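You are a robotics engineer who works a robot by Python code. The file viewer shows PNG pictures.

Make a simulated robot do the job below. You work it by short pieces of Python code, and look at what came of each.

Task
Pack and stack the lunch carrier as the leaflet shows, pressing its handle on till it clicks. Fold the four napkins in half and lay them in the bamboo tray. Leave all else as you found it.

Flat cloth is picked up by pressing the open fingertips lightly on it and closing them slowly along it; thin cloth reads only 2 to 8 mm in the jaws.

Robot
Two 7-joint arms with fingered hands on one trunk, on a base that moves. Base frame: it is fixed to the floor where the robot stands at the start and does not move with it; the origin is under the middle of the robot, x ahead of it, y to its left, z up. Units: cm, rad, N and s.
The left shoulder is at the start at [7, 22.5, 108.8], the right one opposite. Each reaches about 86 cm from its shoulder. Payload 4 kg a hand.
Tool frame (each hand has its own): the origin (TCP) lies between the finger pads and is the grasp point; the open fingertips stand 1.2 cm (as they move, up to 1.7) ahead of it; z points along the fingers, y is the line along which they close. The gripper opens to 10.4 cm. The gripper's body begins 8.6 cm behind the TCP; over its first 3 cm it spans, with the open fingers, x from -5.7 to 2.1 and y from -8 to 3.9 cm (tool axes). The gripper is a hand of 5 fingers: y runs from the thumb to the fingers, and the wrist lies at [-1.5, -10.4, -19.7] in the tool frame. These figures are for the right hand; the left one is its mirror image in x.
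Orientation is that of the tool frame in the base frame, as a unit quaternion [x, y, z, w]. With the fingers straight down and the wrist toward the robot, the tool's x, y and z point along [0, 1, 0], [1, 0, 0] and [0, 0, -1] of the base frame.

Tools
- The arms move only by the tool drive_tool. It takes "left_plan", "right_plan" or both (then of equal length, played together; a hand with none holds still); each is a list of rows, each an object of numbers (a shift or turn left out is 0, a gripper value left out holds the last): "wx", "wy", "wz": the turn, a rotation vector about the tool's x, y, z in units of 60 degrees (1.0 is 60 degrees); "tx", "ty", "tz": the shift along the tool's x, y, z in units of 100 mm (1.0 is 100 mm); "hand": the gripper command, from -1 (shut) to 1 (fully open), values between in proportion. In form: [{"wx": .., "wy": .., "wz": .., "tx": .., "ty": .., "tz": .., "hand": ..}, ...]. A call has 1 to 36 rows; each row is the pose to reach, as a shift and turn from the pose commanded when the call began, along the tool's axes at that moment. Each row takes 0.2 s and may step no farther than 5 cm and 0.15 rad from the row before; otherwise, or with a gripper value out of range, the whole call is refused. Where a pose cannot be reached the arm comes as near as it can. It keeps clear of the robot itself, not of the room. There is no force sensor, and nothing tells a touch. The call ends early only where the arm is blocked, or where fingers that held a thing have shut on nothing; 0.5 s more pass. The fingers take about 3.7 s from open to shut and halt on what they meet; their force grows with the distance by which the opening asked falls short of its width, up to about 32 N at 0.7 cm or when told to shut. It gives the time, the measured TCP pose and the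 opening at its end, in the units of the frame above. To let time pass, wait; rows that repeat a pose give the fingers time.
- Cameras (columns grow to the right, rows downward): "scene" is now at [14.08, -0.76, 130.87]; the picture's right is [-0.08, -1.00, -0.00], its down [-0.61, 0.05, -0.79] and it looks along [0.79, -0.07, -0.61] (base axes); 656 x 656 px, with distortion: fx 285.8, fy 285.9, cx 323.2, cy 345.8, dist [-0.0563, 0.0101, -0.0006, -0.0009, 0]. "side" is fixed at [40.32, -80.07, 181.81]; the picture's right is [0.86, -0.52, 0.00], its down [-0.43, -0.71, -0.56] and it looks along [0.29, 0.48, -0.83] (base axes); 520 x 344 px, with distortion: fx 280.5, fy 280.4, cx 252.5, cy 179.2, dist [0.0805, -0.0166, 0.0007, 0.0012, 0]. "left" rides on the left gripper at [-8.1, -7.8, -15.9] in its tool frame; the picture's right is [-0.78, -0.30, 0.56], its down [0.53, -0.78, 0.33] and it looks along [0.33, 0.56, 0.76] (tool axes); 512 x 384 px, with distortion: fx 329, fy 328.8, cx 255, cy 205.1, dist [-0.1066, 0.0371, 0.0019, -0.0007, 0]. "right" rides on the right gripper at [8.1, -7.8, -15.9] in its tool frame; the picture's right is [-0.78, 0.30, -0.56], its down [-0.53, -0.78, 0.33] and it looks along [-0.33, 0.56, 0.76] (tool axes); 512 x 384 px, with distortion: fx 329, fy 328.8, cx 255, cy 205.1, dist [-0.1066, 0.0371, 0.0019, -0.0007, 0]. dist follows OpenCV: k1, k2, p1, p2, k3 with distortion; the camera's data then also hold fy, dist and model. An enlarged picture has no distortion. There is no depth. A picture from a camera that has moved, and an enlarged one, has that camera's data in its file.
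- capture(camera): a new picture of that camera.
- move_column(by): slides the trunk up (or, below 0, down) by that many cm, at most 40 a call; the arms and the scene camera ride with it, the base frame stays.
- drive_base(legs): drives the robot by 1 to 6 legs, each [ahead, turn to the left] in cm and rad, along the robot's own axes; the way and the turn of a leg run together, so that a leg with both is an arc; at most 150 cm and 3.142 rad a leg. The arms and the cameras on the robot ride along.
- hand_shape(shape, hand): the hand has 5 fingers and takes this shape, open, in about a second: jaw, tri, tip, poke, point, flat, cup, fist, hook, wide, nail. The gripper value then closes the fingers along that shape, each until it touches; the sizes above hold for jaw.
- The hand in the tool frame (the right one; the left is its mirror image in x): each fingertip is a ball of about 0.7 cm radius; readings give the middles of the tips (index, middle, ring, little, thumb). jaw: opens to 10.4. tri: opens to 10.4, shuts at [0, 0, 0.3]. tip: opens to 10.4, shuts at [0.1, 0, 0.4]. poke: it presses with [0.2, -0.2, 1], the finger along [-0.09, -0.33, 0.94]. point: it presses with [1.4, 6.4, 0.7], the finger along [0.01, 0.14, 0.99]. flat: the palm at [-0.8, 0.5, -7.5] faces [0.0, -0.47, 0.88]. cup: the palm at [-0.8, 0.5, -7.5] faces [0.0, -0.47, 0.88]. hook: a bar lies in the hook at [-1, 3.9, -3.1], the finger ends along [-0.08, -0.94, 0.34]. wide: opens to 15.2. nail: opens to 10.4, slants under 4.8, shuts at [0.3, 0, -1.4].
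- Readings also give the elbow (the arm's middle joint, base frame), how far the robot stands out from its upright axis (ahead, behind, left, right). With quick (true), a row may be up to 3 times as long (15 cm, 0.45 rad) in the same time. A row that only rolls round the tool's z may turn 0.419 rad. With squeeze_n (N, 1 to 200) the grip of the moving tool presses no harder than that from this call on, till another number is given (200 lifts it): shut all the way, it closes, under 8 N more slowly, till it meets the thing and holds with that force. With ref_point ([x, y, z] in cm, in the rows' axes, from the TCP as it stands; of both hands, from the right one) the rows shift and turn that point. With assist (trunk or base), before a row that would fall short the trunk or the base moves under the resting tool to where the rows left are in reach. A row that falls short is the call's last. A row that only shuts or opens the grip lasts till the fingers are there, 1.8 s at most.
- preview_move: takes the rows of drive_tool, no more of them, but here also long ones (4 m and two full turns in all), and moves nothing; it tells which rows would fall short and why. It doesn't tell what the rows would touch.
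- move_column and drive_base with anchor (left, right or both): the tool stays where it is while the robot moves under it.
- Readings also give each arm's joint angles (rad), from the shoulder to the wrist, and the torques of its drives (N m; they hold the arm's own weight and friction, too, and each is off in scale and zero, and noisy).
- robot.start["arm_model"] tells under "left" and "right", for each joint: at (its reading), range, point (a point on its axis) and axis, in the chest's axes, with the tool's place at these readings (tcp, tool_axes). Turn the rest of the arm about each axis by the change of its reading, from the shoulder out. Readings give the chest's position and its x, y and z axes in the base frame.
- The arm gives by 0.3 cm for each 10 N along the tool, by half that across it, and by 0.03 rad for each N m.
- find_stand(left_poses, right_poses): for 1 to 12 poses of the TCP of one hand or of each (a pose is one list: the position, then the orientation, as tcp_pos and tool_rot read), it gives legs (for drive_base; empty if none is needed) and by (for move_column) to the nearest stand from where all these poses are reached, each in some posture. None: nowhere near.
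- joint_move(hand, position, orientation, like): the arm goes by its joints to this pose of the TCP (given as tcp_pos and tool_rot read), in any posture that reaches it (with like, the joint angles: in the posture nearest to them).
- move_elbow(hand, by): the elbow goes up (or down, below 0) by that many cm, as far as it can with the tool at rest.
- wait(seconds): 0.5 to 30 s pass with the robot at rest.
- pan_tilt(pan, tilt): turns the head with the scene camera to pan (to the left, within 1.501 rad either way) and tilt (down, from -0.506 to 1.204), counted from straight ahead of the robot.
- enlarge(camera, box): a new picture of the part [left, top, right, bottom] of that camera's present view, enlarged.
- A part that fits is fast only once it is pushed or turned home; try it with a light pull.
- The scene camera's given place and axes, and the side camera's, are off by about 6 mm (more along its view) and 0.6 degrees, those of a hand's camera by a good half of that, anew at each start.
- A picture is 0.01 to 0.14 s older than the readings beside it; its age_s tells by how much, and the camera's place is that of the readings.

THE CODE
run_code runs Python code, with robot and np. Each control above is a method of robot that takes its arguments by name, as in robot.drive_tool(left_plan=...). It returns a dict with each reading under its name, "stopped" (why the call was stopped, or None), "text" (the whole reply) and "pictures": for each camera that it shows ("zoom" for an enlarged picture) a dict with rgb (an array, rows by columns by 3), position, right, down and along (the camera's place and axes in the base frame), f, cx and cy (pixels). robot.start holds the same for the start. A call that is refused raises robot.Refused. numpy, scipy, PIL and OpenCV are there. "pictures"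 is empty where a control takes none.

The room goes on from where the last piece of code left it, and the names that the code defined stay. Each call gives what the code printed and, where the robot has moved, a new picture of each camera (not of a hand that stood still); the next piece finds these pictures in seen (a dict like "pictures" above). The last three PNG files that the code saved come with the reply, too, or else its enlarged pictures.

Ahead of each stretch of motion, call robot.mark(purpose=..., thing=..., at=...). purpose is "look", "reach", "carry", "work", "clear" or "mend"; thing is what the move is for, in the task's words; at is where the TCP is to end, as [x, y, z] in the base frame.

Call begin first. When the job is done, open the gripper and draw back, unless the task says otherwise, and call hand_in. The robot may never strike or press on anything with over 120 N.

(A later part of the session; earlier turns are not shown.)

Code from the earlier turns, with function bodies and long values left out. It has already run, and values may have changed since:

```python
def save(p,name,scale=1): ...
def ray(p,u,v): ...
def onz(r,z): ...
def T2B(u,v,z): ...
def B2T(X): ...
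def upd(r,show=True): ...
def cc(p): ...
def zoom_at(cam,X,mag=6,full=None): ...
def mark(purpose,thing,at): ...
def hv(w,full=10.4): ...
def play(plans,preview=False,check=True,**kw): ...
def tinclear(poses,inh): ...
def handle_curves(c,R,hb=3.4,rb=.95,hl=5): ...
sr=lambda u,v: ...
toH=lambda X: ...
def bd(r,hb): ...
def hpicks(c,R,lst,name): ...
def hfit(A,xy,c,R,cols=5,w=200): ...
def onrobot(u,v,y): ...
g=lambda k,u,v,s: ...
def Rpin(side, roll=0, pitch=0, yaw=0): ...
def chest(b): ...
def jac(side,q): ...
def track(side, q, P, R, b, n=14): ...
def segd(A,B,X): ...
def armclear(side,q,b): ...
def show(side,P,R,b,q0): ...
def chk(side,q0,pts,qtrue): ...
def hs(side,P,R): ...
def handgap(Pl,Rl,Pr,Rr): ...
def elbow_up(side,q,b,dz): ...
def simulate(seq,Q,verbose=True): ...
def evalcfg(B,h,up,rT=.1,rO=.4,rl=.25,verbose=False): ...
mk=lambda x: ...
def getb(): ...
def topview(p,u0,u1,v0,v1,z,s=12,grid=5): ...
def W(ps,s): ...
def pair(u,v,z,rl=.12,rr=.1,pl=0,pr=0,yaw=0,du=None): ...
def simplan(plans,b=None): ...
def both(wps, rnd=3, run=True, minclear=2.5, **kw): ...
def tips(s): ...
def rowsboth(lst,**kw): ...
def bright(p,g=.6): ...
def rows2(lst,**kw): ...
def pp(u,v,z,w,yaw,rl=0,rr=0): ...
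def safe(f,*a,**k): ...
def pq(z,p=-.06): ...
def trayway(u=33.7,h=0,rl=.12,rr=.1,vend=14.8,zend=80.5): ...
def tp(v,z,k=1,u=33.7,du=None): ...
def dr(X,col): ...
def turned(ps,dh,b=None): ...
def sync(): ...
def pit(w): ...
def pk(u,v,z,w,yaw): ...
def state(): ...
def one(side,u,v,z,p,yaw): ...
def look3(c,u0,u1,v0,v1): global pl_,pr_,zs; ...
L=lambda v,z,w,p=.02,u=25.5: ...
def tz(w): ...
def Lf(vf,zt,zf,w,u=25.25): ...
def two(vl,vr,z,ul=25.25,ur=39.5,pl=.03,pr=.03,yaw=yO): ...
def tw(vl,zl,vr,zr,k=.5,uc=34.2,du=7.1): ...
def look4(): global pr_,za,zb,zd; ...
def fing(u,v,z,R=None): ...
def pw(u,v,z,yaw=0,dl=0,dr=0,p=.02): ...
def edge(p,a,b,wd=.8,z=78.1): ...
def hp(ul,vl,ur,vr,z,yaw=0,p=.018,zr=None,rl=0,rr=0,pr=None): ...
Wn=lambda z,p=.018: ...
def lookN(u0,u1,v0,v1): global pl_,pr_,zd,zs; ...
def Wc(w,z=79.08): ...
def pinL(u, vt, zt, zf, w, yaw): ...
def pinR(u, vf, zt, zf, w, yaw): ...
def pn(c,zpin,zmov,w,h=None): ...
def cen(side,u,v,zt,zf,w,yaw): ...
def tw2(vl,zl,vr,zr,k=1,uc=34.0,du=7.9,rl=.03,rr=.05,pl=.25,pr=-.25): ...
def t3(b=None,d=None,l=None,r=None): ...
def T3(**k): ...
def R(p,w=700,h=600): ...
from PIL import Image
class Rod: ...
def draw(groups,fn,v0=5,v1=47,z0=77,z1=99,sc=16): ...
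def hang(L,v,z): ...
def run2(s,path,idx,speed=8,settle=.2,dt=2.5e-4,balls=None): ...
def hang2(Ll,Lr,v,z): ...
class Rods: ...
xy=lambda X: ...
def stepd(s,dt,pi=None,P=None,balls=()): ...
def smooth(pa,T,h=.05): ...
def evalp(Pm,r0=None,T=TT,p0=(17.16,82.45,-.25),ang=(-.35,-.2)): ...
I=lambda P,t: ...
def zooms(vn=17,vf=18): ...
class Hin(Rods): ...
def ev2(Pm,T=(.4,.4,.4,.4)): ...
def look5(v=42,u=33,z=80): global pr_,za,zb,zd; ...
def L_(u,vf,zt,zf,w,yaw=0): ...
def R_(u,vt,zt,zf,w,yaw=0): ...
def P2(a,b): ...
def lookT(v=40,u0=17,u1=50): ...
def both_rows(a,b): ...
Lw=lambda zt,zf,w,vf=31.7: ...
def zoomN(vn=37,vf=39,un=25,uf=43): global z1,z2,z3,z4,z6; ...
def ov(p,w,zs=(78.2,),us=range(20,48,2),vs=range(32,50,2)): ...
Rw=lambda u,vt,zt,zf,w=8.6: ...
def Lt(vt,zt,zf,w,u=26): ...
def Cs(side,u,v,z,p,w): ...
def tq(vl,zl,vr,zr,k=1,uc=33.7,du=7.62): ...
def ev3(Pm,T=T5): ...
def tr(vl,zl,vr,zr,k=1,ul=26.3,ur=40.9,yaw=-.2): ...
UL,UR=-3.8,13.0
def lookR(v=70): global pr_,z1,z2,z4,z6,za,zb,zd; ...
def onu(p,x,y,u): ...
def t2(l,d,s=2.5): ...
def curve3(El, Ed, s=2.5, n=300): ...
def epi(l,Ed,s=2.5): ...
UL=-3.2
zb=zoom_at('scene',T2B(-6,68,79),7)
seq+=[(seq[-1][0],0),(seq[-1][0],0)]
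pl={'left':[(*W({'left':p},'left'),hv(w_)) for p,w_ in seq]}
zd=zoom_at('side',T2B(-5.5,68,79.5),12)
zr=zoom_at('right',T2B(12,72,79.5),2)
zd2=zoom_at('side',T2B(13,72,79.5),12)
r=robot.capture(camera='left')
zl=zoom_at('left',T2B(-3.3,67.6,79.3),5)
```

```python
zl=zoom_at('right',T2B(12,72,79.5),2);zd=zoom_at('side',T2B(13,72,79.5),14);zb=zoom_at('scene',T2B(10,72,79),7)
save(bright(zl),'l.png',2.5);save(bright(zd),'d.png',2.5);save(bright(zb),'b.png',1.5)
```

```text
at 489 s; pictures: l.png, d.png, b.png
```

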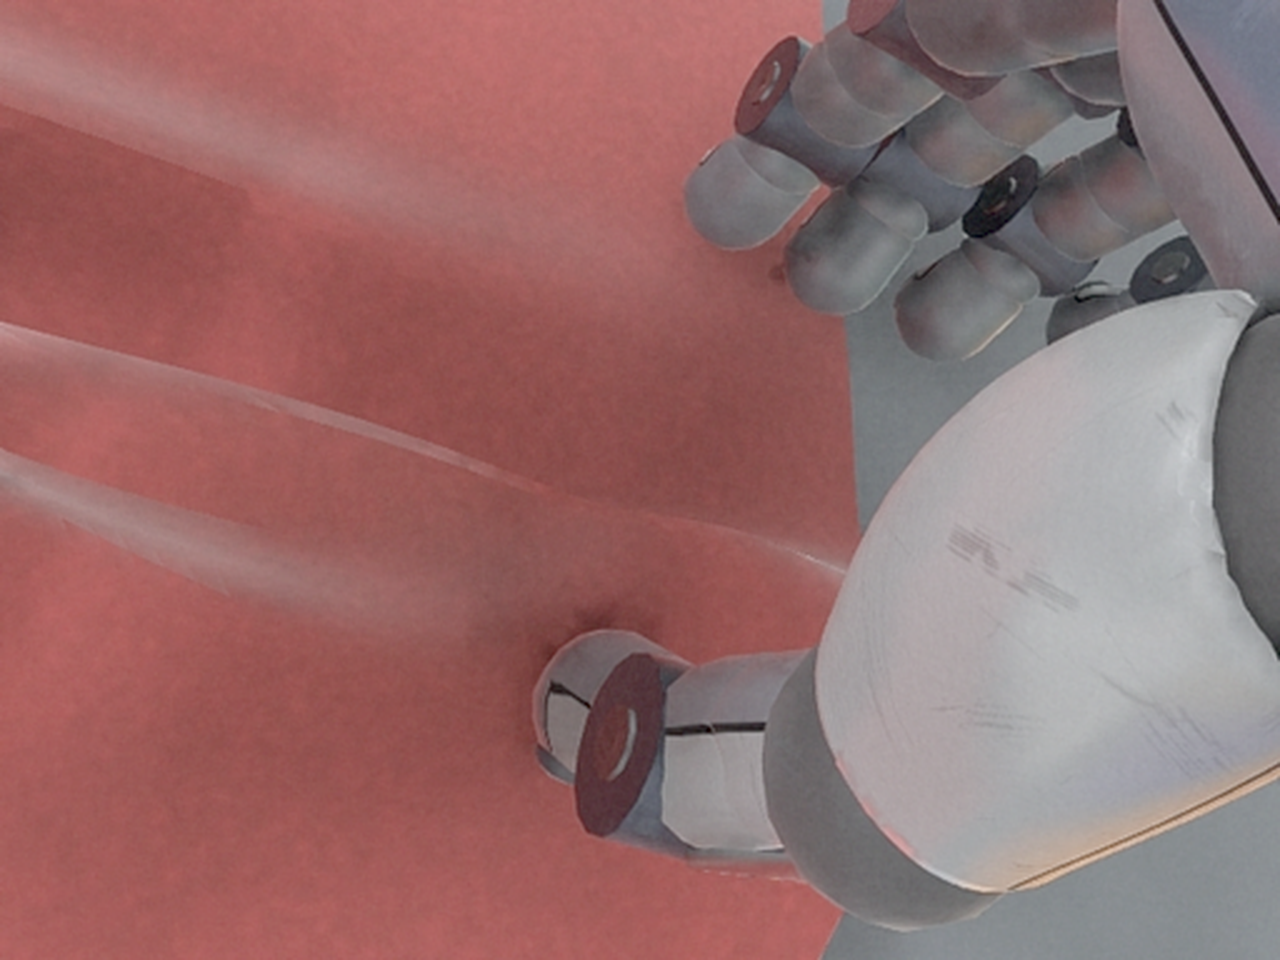

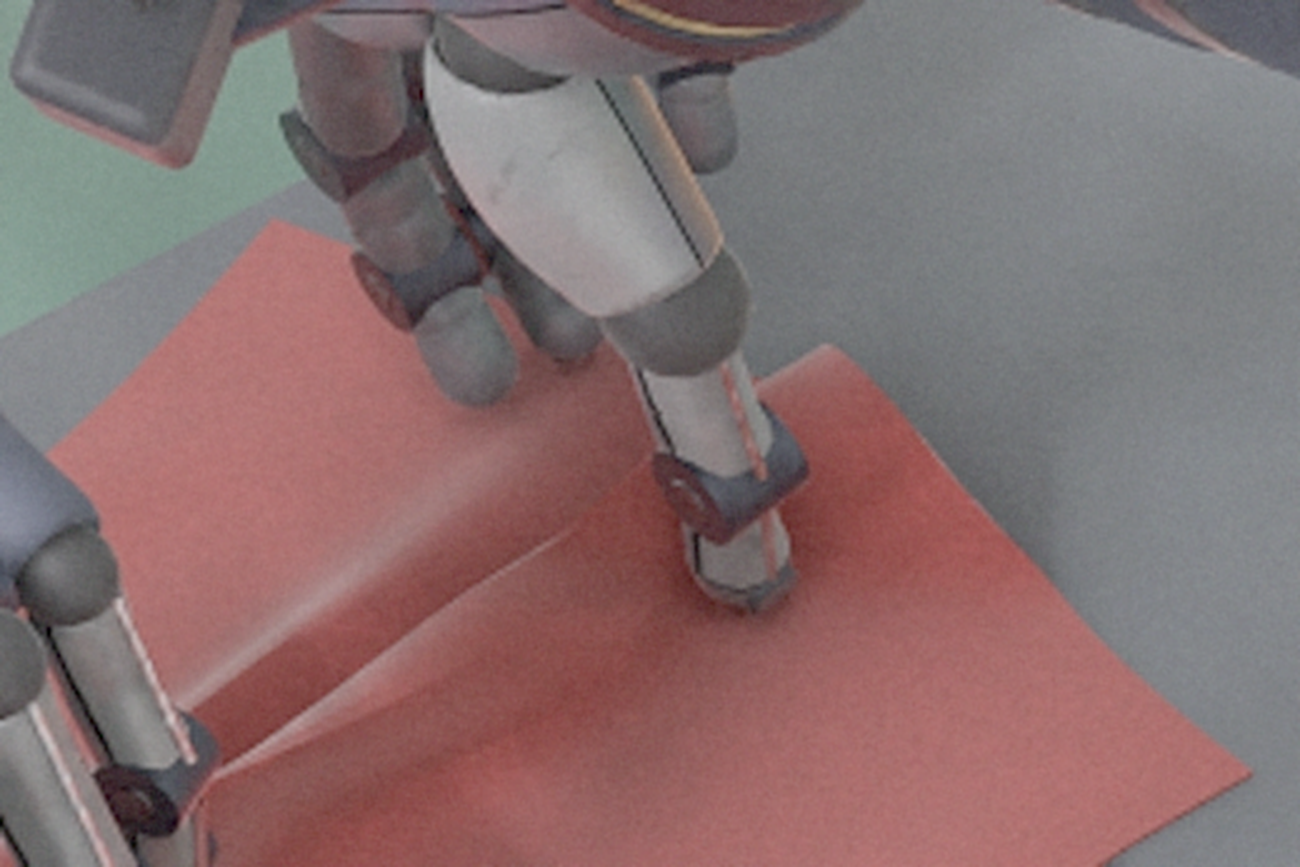

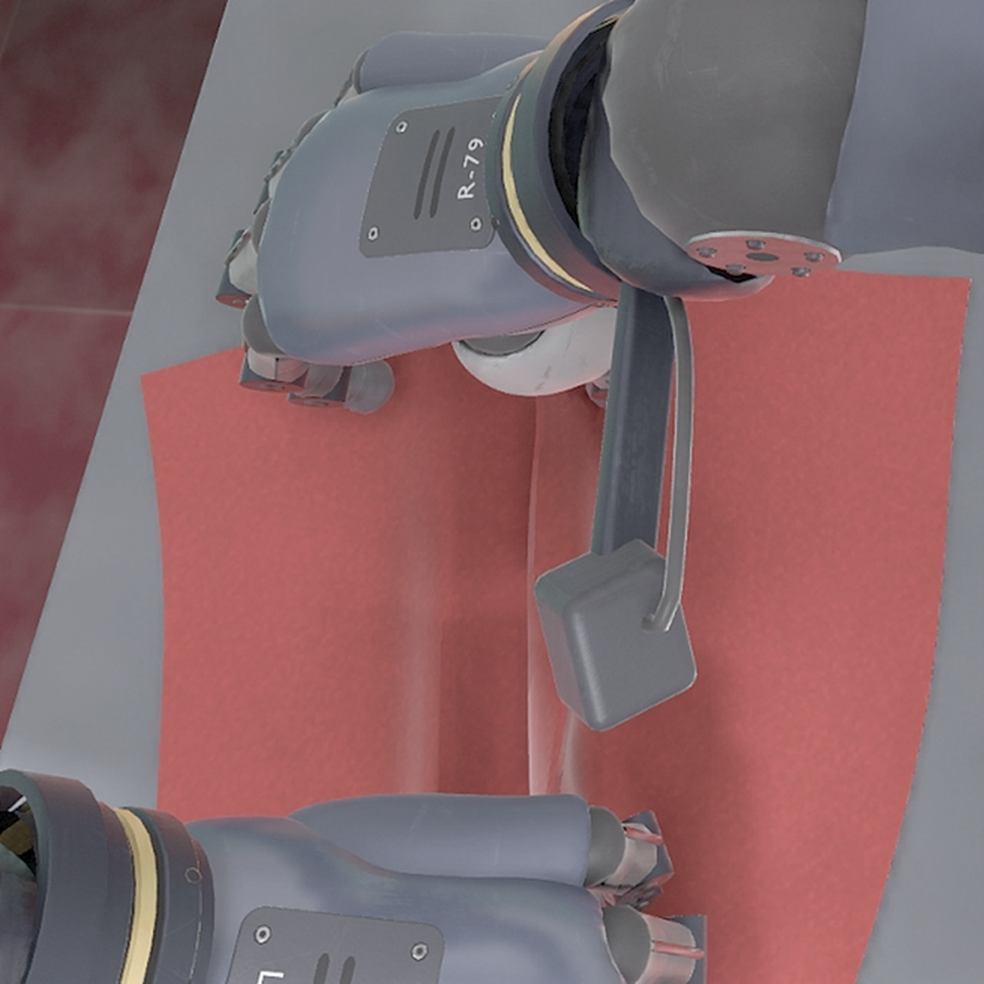

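```python
C=[(230,770),(400,640),(560,535),(650,460),(765,385),(830,347)]
for l in [(10,328),(250,395),(450,455),(560,495),(650,513),(750,535),(845,575)]: print(l,epi(l,C),[B2T(onz(ray(cc(zl),l[0]/2.5,l[1]/2.5),z)).round(1).tolist() for z in (79,80)])
print('fr',B2T(onz(ray(cc(zd),1250/2.5,773/2.5),78.1)).round(2),'fl',B2T(onz(ray(cc(zd),273/2.5,218/2.5),78.1)).round(2),B2T(onz(ray(cc(zb),141/1.5,376/1.5),78.1)).round(2))
for l in [(823,0),(845,330),(858,520)]: print(B2T(onz(ray(cc(zl),l[0]/2.5,l[1]/2.5),78.1)).round(2))
for u in (15,15.5,16): print(onu(zd,830/2.5,347/2.5,u).round(2))
```

```text
(10, 328) (array([ 5.47, 69.9 , 80.04]), [0.02, 0.02]) [[5.5, 70.2, 79.0], [5.5, 69.9, 80.0]]
(250, 395) (array([ 7.63, 70.4 , 79.99]), [0.01, 0.01]) [[7.8, 70.8, 79.0], [7.6, 70.4, 80.0]]
(450, 455) (array([ 9.75, 70.94, 79.72]), [0.0, 0.0]) [[10.0, 71.2, 79.0], [9.7, 70.8, 80.0]]
(560, 495) (array([11.05, 71.13, 79.73]), [0.0, 0.0]) [[11.4, 71.4, 79.0], [10.9, 71.0, 80.0]]
(650, 513) (array([12.15, 71.48, 79.67]), [0.01, 0.01]) [[12.5, 71.8, 79.0], [12.0, 71.3, 80.0]]
(750, 535) (array([13.5 , 71.9 , 79.51]), [0.02, 0.02]) [[13.8, 72.1, 79.0], [13.2, 71.7, 80.0]]
(845, 575) (array([14.91, 72.07, 79.49]), [0.01, 0.01]) [[15.3, 72.3, 79.0], [14.6, 71.8, 80.0]]
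fr [16.1  61.01 78.1 ] fl [12.24 82.63 78.1 ] [12.31 82.55 78.1 ]
[12.91 80.65 78.1 ]
[14.87 75.87 78.1 ]
[15.85 73.48 78.1 ]
[15.   69.1  82.02]
[15.5  70.28 81.04]
[16.   71.45 80.06]
at 489 s; pictures: none, as the robot has not moved
```

```python
mark('work','red napkin',T2B(UR,71.6,79.2))
seq=[]
for w,vt,zt,zf in [(5.0,69.7,78.68,79.1),(4.55,69.7,78.68,79.25),(4.1,69.7,78.68,79.25),(3.7,69.7,78.68,79.15),(3.7,69.7,78.68,78.85),(3.7,69.7,78.68,78.6),(3.7,69.7,78.68,78.6),(3.3,69.8,78.68,78.6),(2.9,69.9,78.68,78.6),(2.5,70.0,78.68,78.6),(2.1,70.1,78.7,78.62),(1.7,70.2,78.72,78.66)]:
    seq.append((R_(UR,vt,zt,zf,w),w))
pl={'right':[(*W({'right':p},'right'),hv(w_)) for p,w_ in seq]}
simplan(pl)
safe(play,pl,squeeze_n=12);state()
zl=zoom_at('right',T2B(12.5,71.7,79.5),3);zd=zoom_at('side',T2B(13,72,79.5),14)
Image.fromarray(np.hstack([R(zl,780)[:520],R(zd,780)[:520]])).save('b2.png')
```

```text
sim right clear 19.5 margin (0.37, 2) j6min 0.46 err 0.0 q [ 0.65 -0.01 -1.63  1.19  0.66 -0.57  0.05]
right t 491.8 at [61.71 49.3  79.04] err [-0.023  0.011  0.004] rot err [0.004 0.    0.001] open 1.84 q [0.641, -0.005, -1.621, 1.192, 0.651, -0.574, 0.045] chest z 136.35
left open 0.14 tcp [-3.24 67.35 79.42] tips [[-3.98, 66.53, 79.16], [-2.1, 67.14, 78.88], [-3.36, 68.04, 79.17]] tq [ 1.74  6.44  0.12 -1.97  0.48 -0.48  0.01]
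right open 1.84 tcp [12.98 71.84 79.04] tips [[12.41, 73.07, 78.93], [14.13, 73.39, 78.79], [12.9, 71.49, 79.04]] tq [ 1.5  -5.58 -0.16  0.56  0.04 -0.36  0.02]
at 492 s; pictures: scene, right, left, side, b2.png
```

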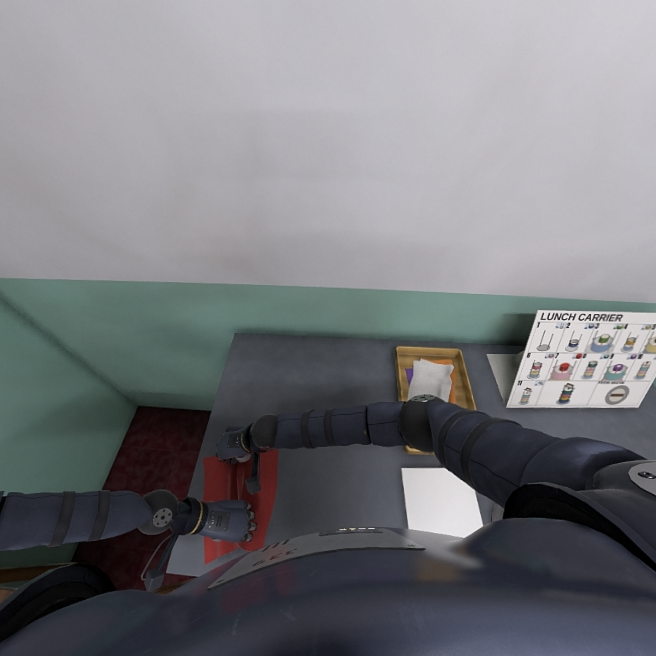

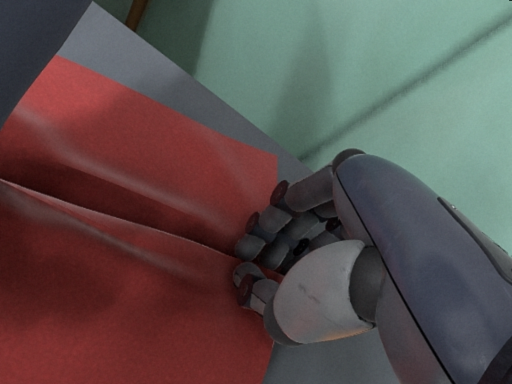

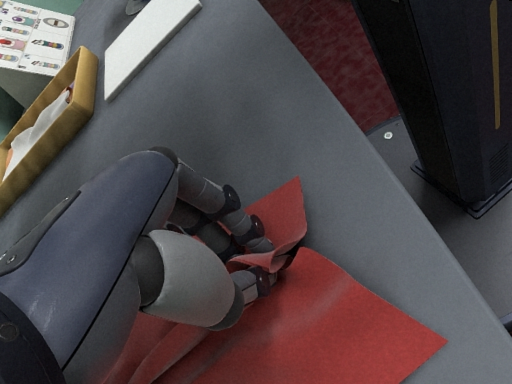

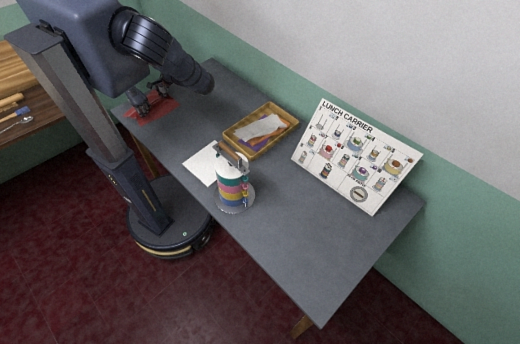

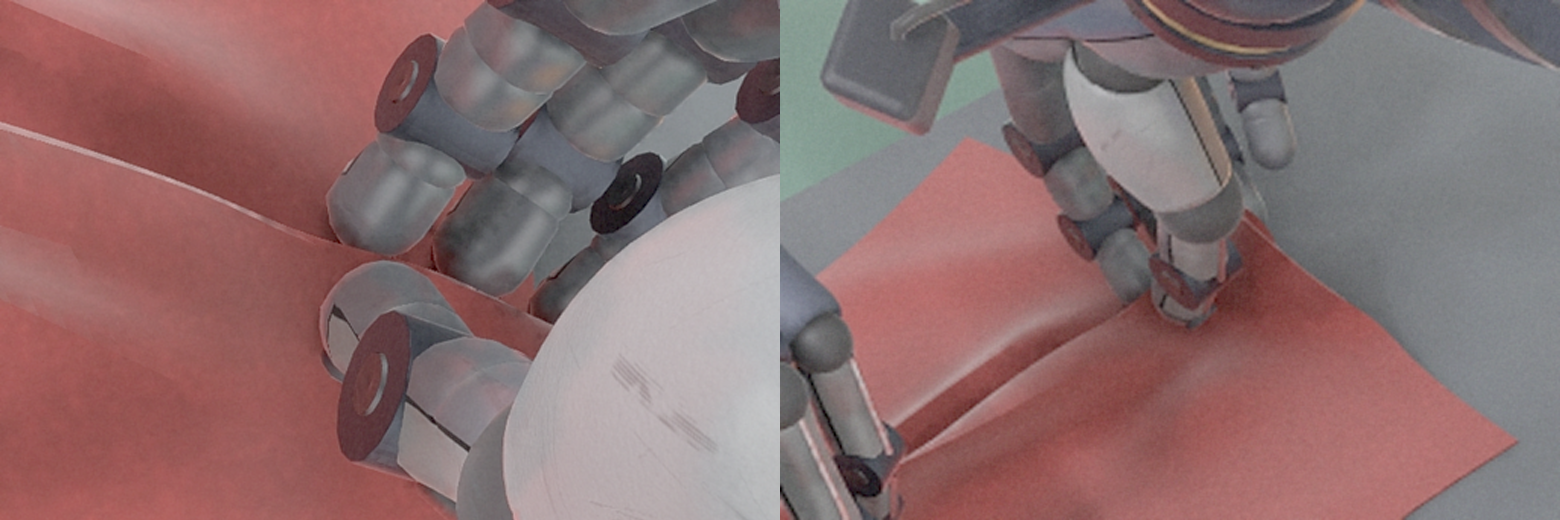

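```python
zl=zoom_at('right',T2B(12.7,72.2,79.3),6);zd=zoom_at('side',T2B(13,72,79.5),20);zb=zoom_at('scene',T2B(10,72,79),7)
save(bright(zl),'l.png',2.5);save(bright(zd),'d.png',2.5);save(bright(zb),'b.png',1.5)
```

```text
at 492 s; pictures: l.png, d.png, b.png
```

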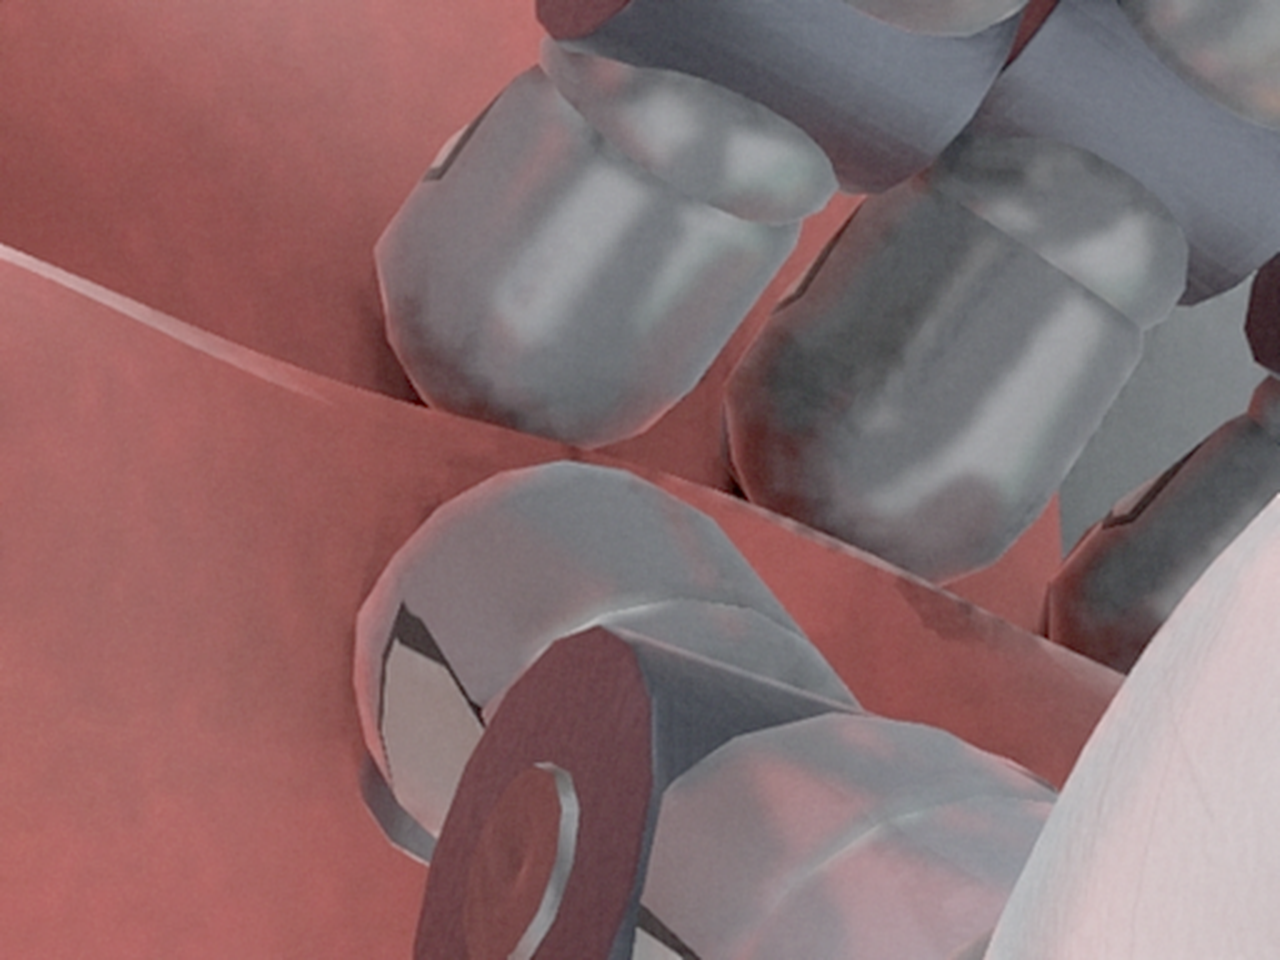

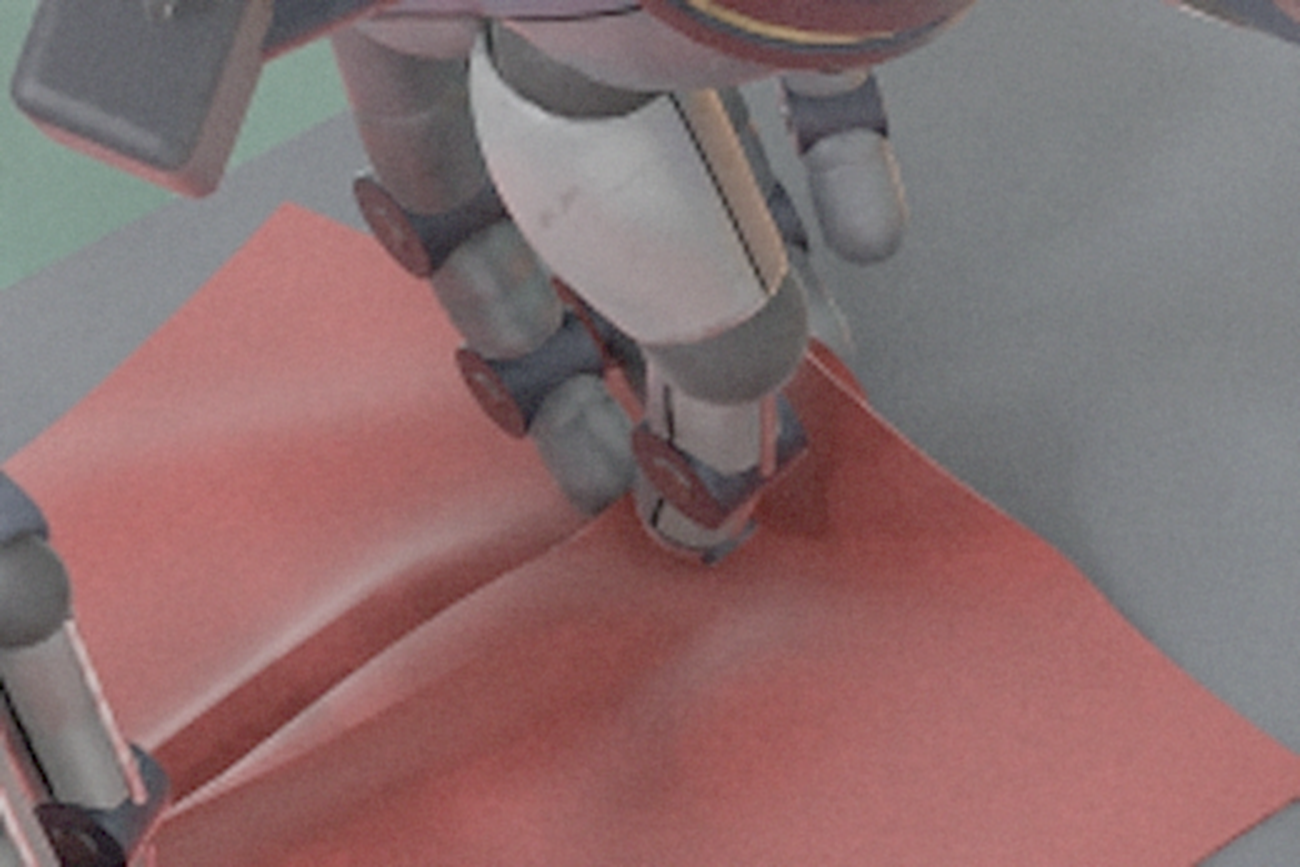

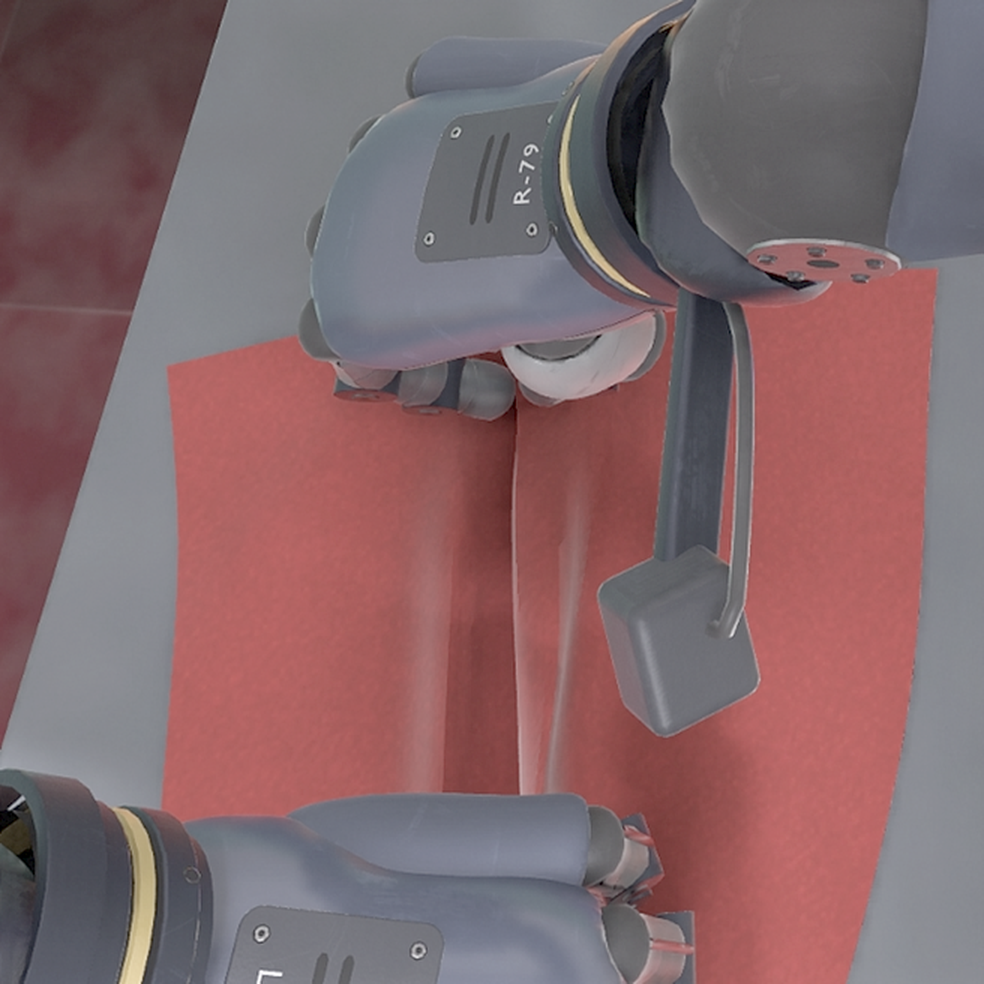

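```python
mark('mend','red napkin',T2B(UR,71.2,79.5))
seq=[(R_(UR,70.9,79.15,78.75,1.3),1.3),(R_(UR,70.9,79.6,79.0,1.3),1.3),(R_(UR,70.3,79.8,79.1,1.8),1.8),(R_(UR,69.6,79.8,79.15,2.5),2.5),(R_(UR,68.9,79.7,79.15,3.2),3.2),(R_(UR,68.2,79.6,79.2,4.0),4.0),(R_(UR,67.6,79.5,79.25,4.8),4.8)]
seq=[((p[0],Rpin('right',0,np.clip(pp,-.12,.12),0)),w_) for (p,w_),pp in zip(seq,(-.06,-.12,-.12,-.12,-.11,-.08,-.05))]
pl={'right':[(*W({'right':p},'right'),hv(w_)) for p,w_ in seq]}
print([p[0].round(2) for p,_ in seq])
simplan(pl)
safe(play,pl,squeeze_n=12);state()
zl=zoom_at('right',T2B(12.5,71.7,79.5),2.5);zd=zoom_at('side',T2B(13,72,79.5),14)
save(bright(zl),'l.png',2.5);save(bright(zd),'d.png',2.5)
```

```text
[array([13.  , 72.32, 79.29]), array([13.  , 72.32, 79.64]), array([13.  , 71.97, 79.79]), array([13.  , 71.62, 79.82]), array([13.  , 71.27, 79.77]), array([13.  , 70.97, 79.74]), array([13.  , 70.77, 79.72])]
  sim right clear 20.9 margin (0.3, 2) j6min 0.67 err 0.0 q [ 0.67 -0.   -1.63  1.23  0.66 -0.68  0.08]
right t 493.7 at [62.03 48.28 79.64] err [ 0.071  0.016 -0.075] rot err [0.002 0.002 0.001] open 4.62 q [0.663, -0.003, -1.621, 1.23, 0.661, -0.677, 0.066] chest z 136.35
left open 0.14 tcp [-3.22 67.36 79.41] tips [[-3.97, 66.53, 79.15], [-2.09, 67.14, 78.87], [-3.35, 68.05, 79.16]] tq [ 1.91  6.66  0.37 -2.08  0.35 -0.59  0.05]
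right open 4.62 tcp [13.07 70.77 79.64] tips [[12.52, 73.92, 79.09], [14.15, 73.84, 79.03], [13.07, 67.66, 79.5]] tq [ 1.84 -6.58  0.81  1.28  0.    0.38 -0.03]
at 494 s; pictures: scene, right, side, l.png, d.png
```

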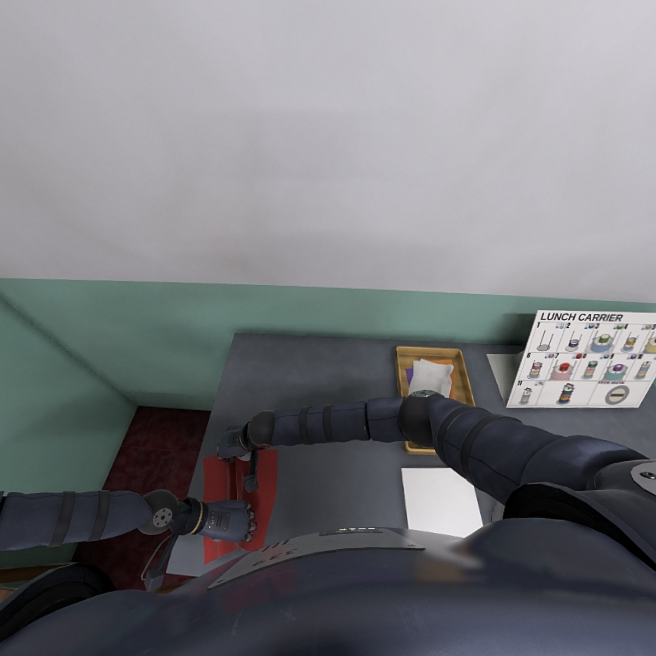

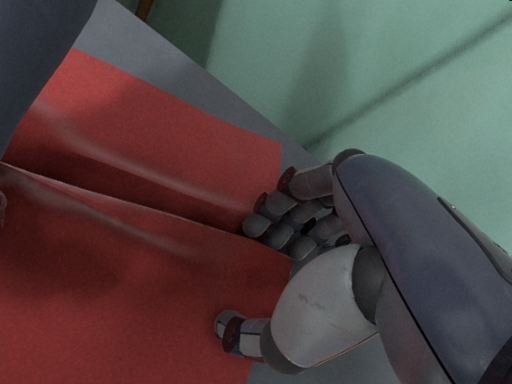

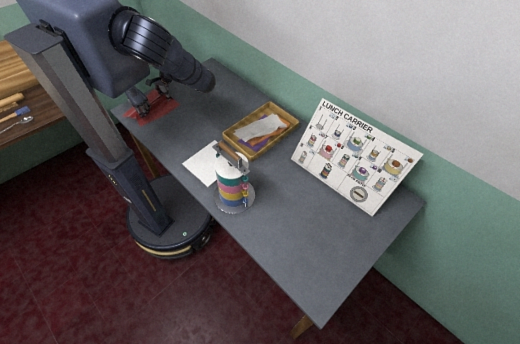

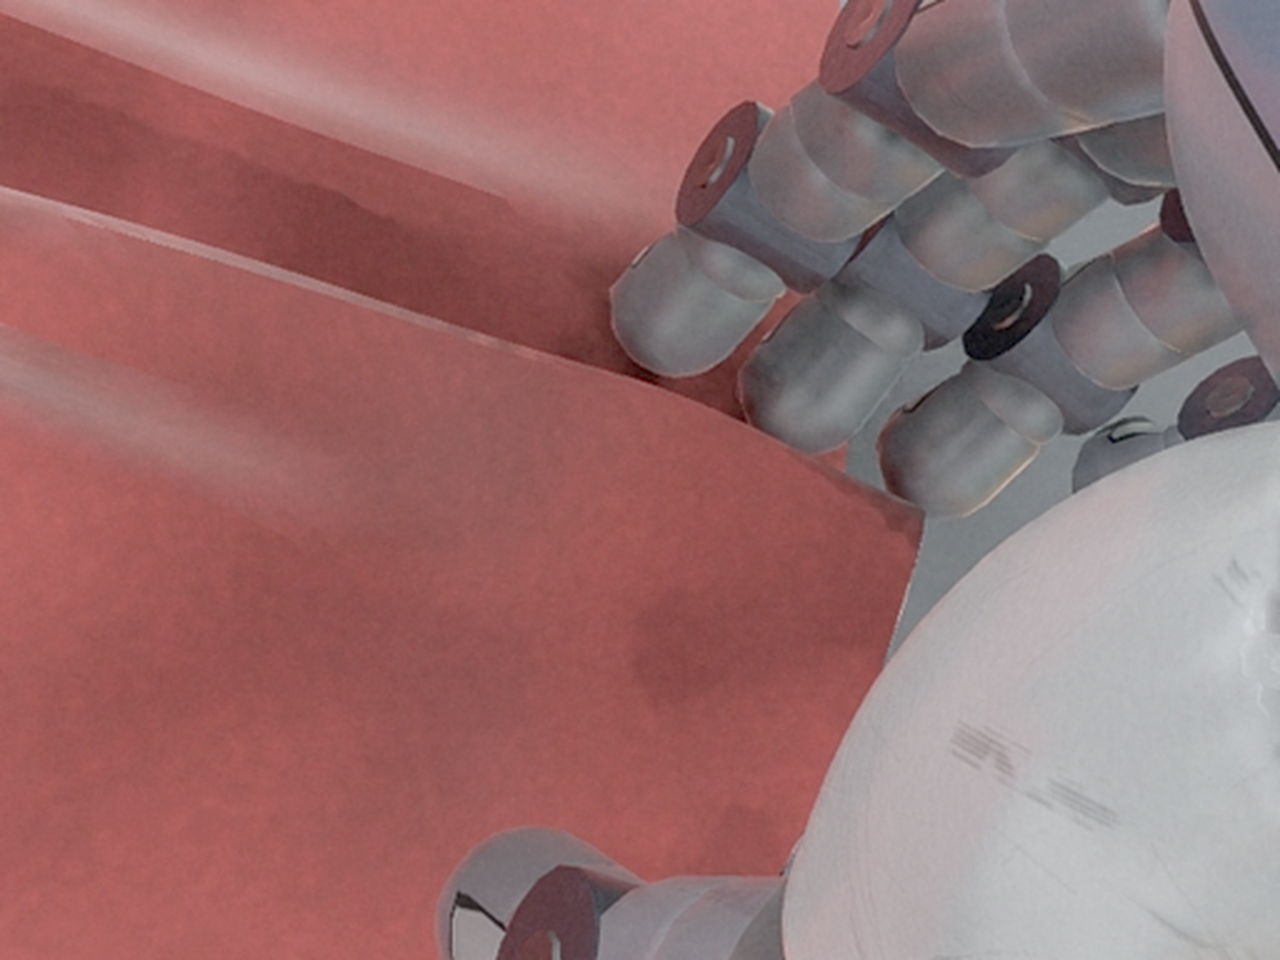

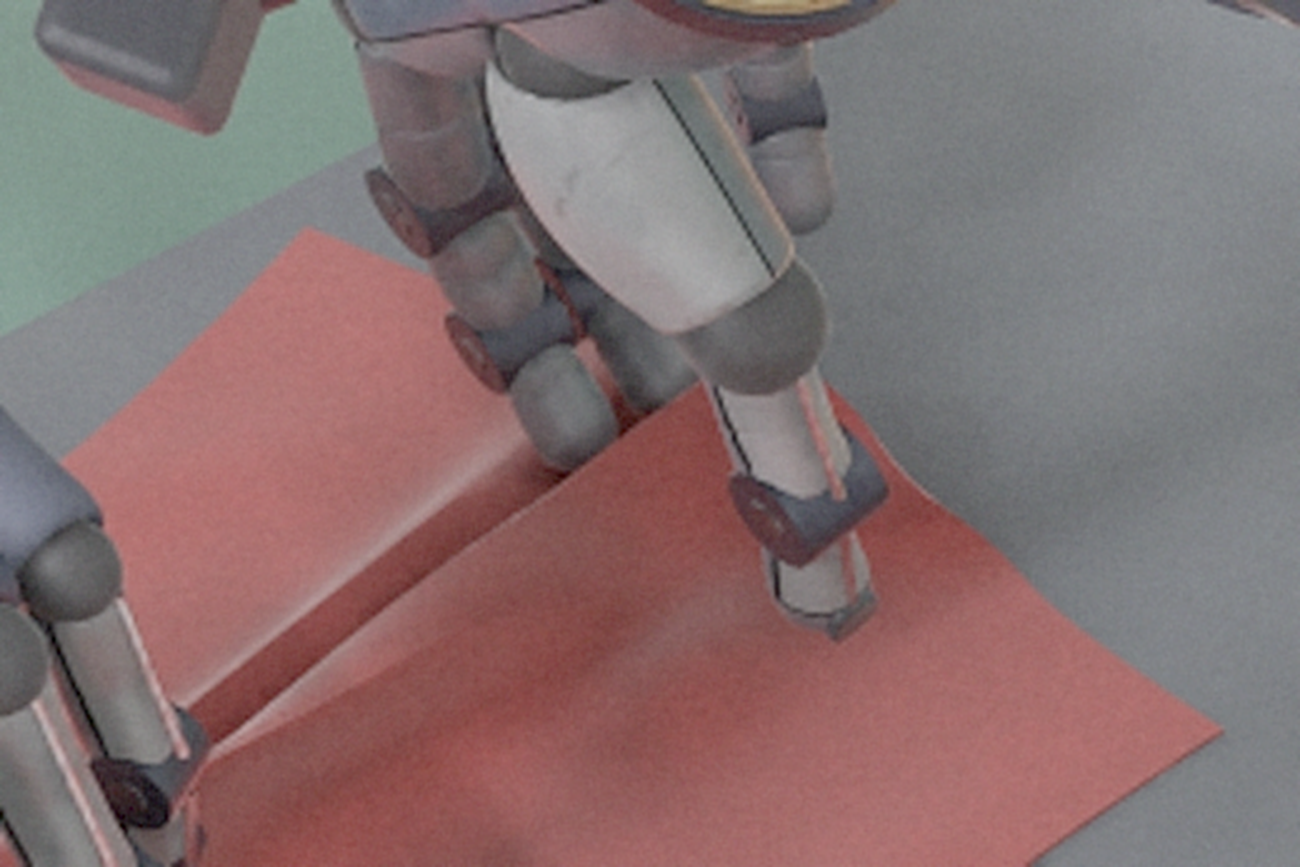

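```python
C=[(215,755),(400,595),(560,485),(700,385),(790,330)]
for l in [(10,192),(250,267),(450,330),(560,360),(650,385),(750,425),(845,470),(920,512)]: print(l,epi(l,C),[B2T(onz(ray(cc(zl),l[0]/2.5,l[1]/2.5),z)).round(1).tolist() for z in (79,80)])
print('fr',B2T(onz(ray(cc(zd),1222/2.5,732/2.5),78.1)).round(2),'fl',B2T(onz(ray(cc(zd),308/2.5,228/2.5),78.1)).round(2))
for l in [(843,0),(846,465)]: print(B2T(onz(ray(cc(zl),l[0]/2.5,l[1]/2.5),78.1)).round(2))
print(tips('right').round(2))
```

```text
(10, 192) (array([ 6.14, 70.6 , 80.09]), [0.01, 0.01]) [[6.2, 71.1, 79.0], [6.2, 70.6, 80.0]]
(250, 267) (array([ 8.1 , 71.13, 80.11]), [0.01, 0.01]) [[8.3, 71.6, 79.0], [8.1, 71.2, 80.0]]
(450, 330) (array([10.05, 71.78, 79.78]), [0.0, 0.0]) [[10.3, 72.2, 79.0], [10.0, 71.7, 80.0]]
(560, 360) (array([11.23, 72.26, 79.5 ]), [0.02, 0.02]) [[11.5, 72.5, 79.0], [11.1, 72.0, 80.0]]
(650, 385) (array([12.29, 72.67, 79.3 ]), [0.02, 0.02]) [[12.5, 72.8, 79.0], [12.0, 72.3, 80.0]]
(750, 425) (array([13.53, 72.93, 79.24]), [0.01, 0.01]) [[13.7, 73.1, 79.0], [13.1, 72.5, 80.0]]
(845, 470) (array([14.74, 73.09, 79.26]), [0.01, 0.01]) [[14.9, 73.2, 79.0], [14.3, 72.7, 80.0]]
(920, 512) (array([15.78, 73.16, 79.25]), [0.0, 0.0]) [[16.0, 73.3, 79.0], [15.3, 72.7, 80.0]]
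fr [16.33 62.07 78.1 ] fl [12.52 82.03 78.1 ]
[13.39 79.19 78.1 ]
[15.45 73.8  78.1 ]
[[12.52 73.92 79.09]
 [14.15 73.84 79.03]
 [15.78 73.83 79.42]
 [17.41 74.14 80.65]
 [13.07 67.66 79.5 ]]
at 494 s; pictures: none, as the robot has not moved
```

```python
mark('work','red napkin',T2B(UR,70,79.4))
seq=[]
for w,vf_,zt,zf in [(4.8,74.1,79.35,79.0),(4.8,74.1,79.3,78.85),(4.35,73.7,79.3,78.82),(3.9,73.3,79.3,78.82),(3.45,72.9,79.27,78.82),(3.0,72.5,79.24,78.82),(2.55,72.1,79.2,78.82),(2.1,71.7,79.17,78.82)]:
    seq.append((pinR(UR,vf_,zt,zf,w,0),w))
pl={'right':[(*W({'right':p},'right'),hv(w_)) for p,w_ in seq]}
simplan(pl)
safe(play,pl,squeeze_n=12);state()
zl=zoom_at('right',T2B(12.5,70.7,79.5),2.5);zd=zoom_at('side',T2B(13,71,79.5),14)
save(bright(zl),'l.png',2.5);save(bright(zd),'d.png',2.5)
```

```text
sim right clear 20.4 margin (0.39, 2) j6min 0.66 err 0.0 q [ 0.66  0.01 -1.63  1.25  0.65 -0.69  0.07]
right t 495.7 at [62.17 47.37 79.26] err [ 0.03  -0.074 -0.078] rot err [0.001 0.001 0.001] open 2.13 q [0.658, 0.014, -1.625, 1.246, 0.654, -0.689, 0.068] chest z 136.35
left open 0.14 tcp [-3.23 67.35 79.41] tips [[-3.97, 66.53, 79.15], [-2.09, 67.13, 78.87], [-3.35, 68.04, 79.16]] tq [ 1.84  7.3   0.2  -1.53  0.31 -0.53  0.03]
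right open 2.13 tcp [13.01 69.85 79.26] tips [[12.43, 71.09, 78.92], [14.08, 71.47, 78.8], [12.87, 68.77, 79.25]] tq [ 1.65 -6.5   0.46  1.06  0.05  0.16  0.  ]
at 496 s; pictures: scene, right, side, l.png, d.png
```

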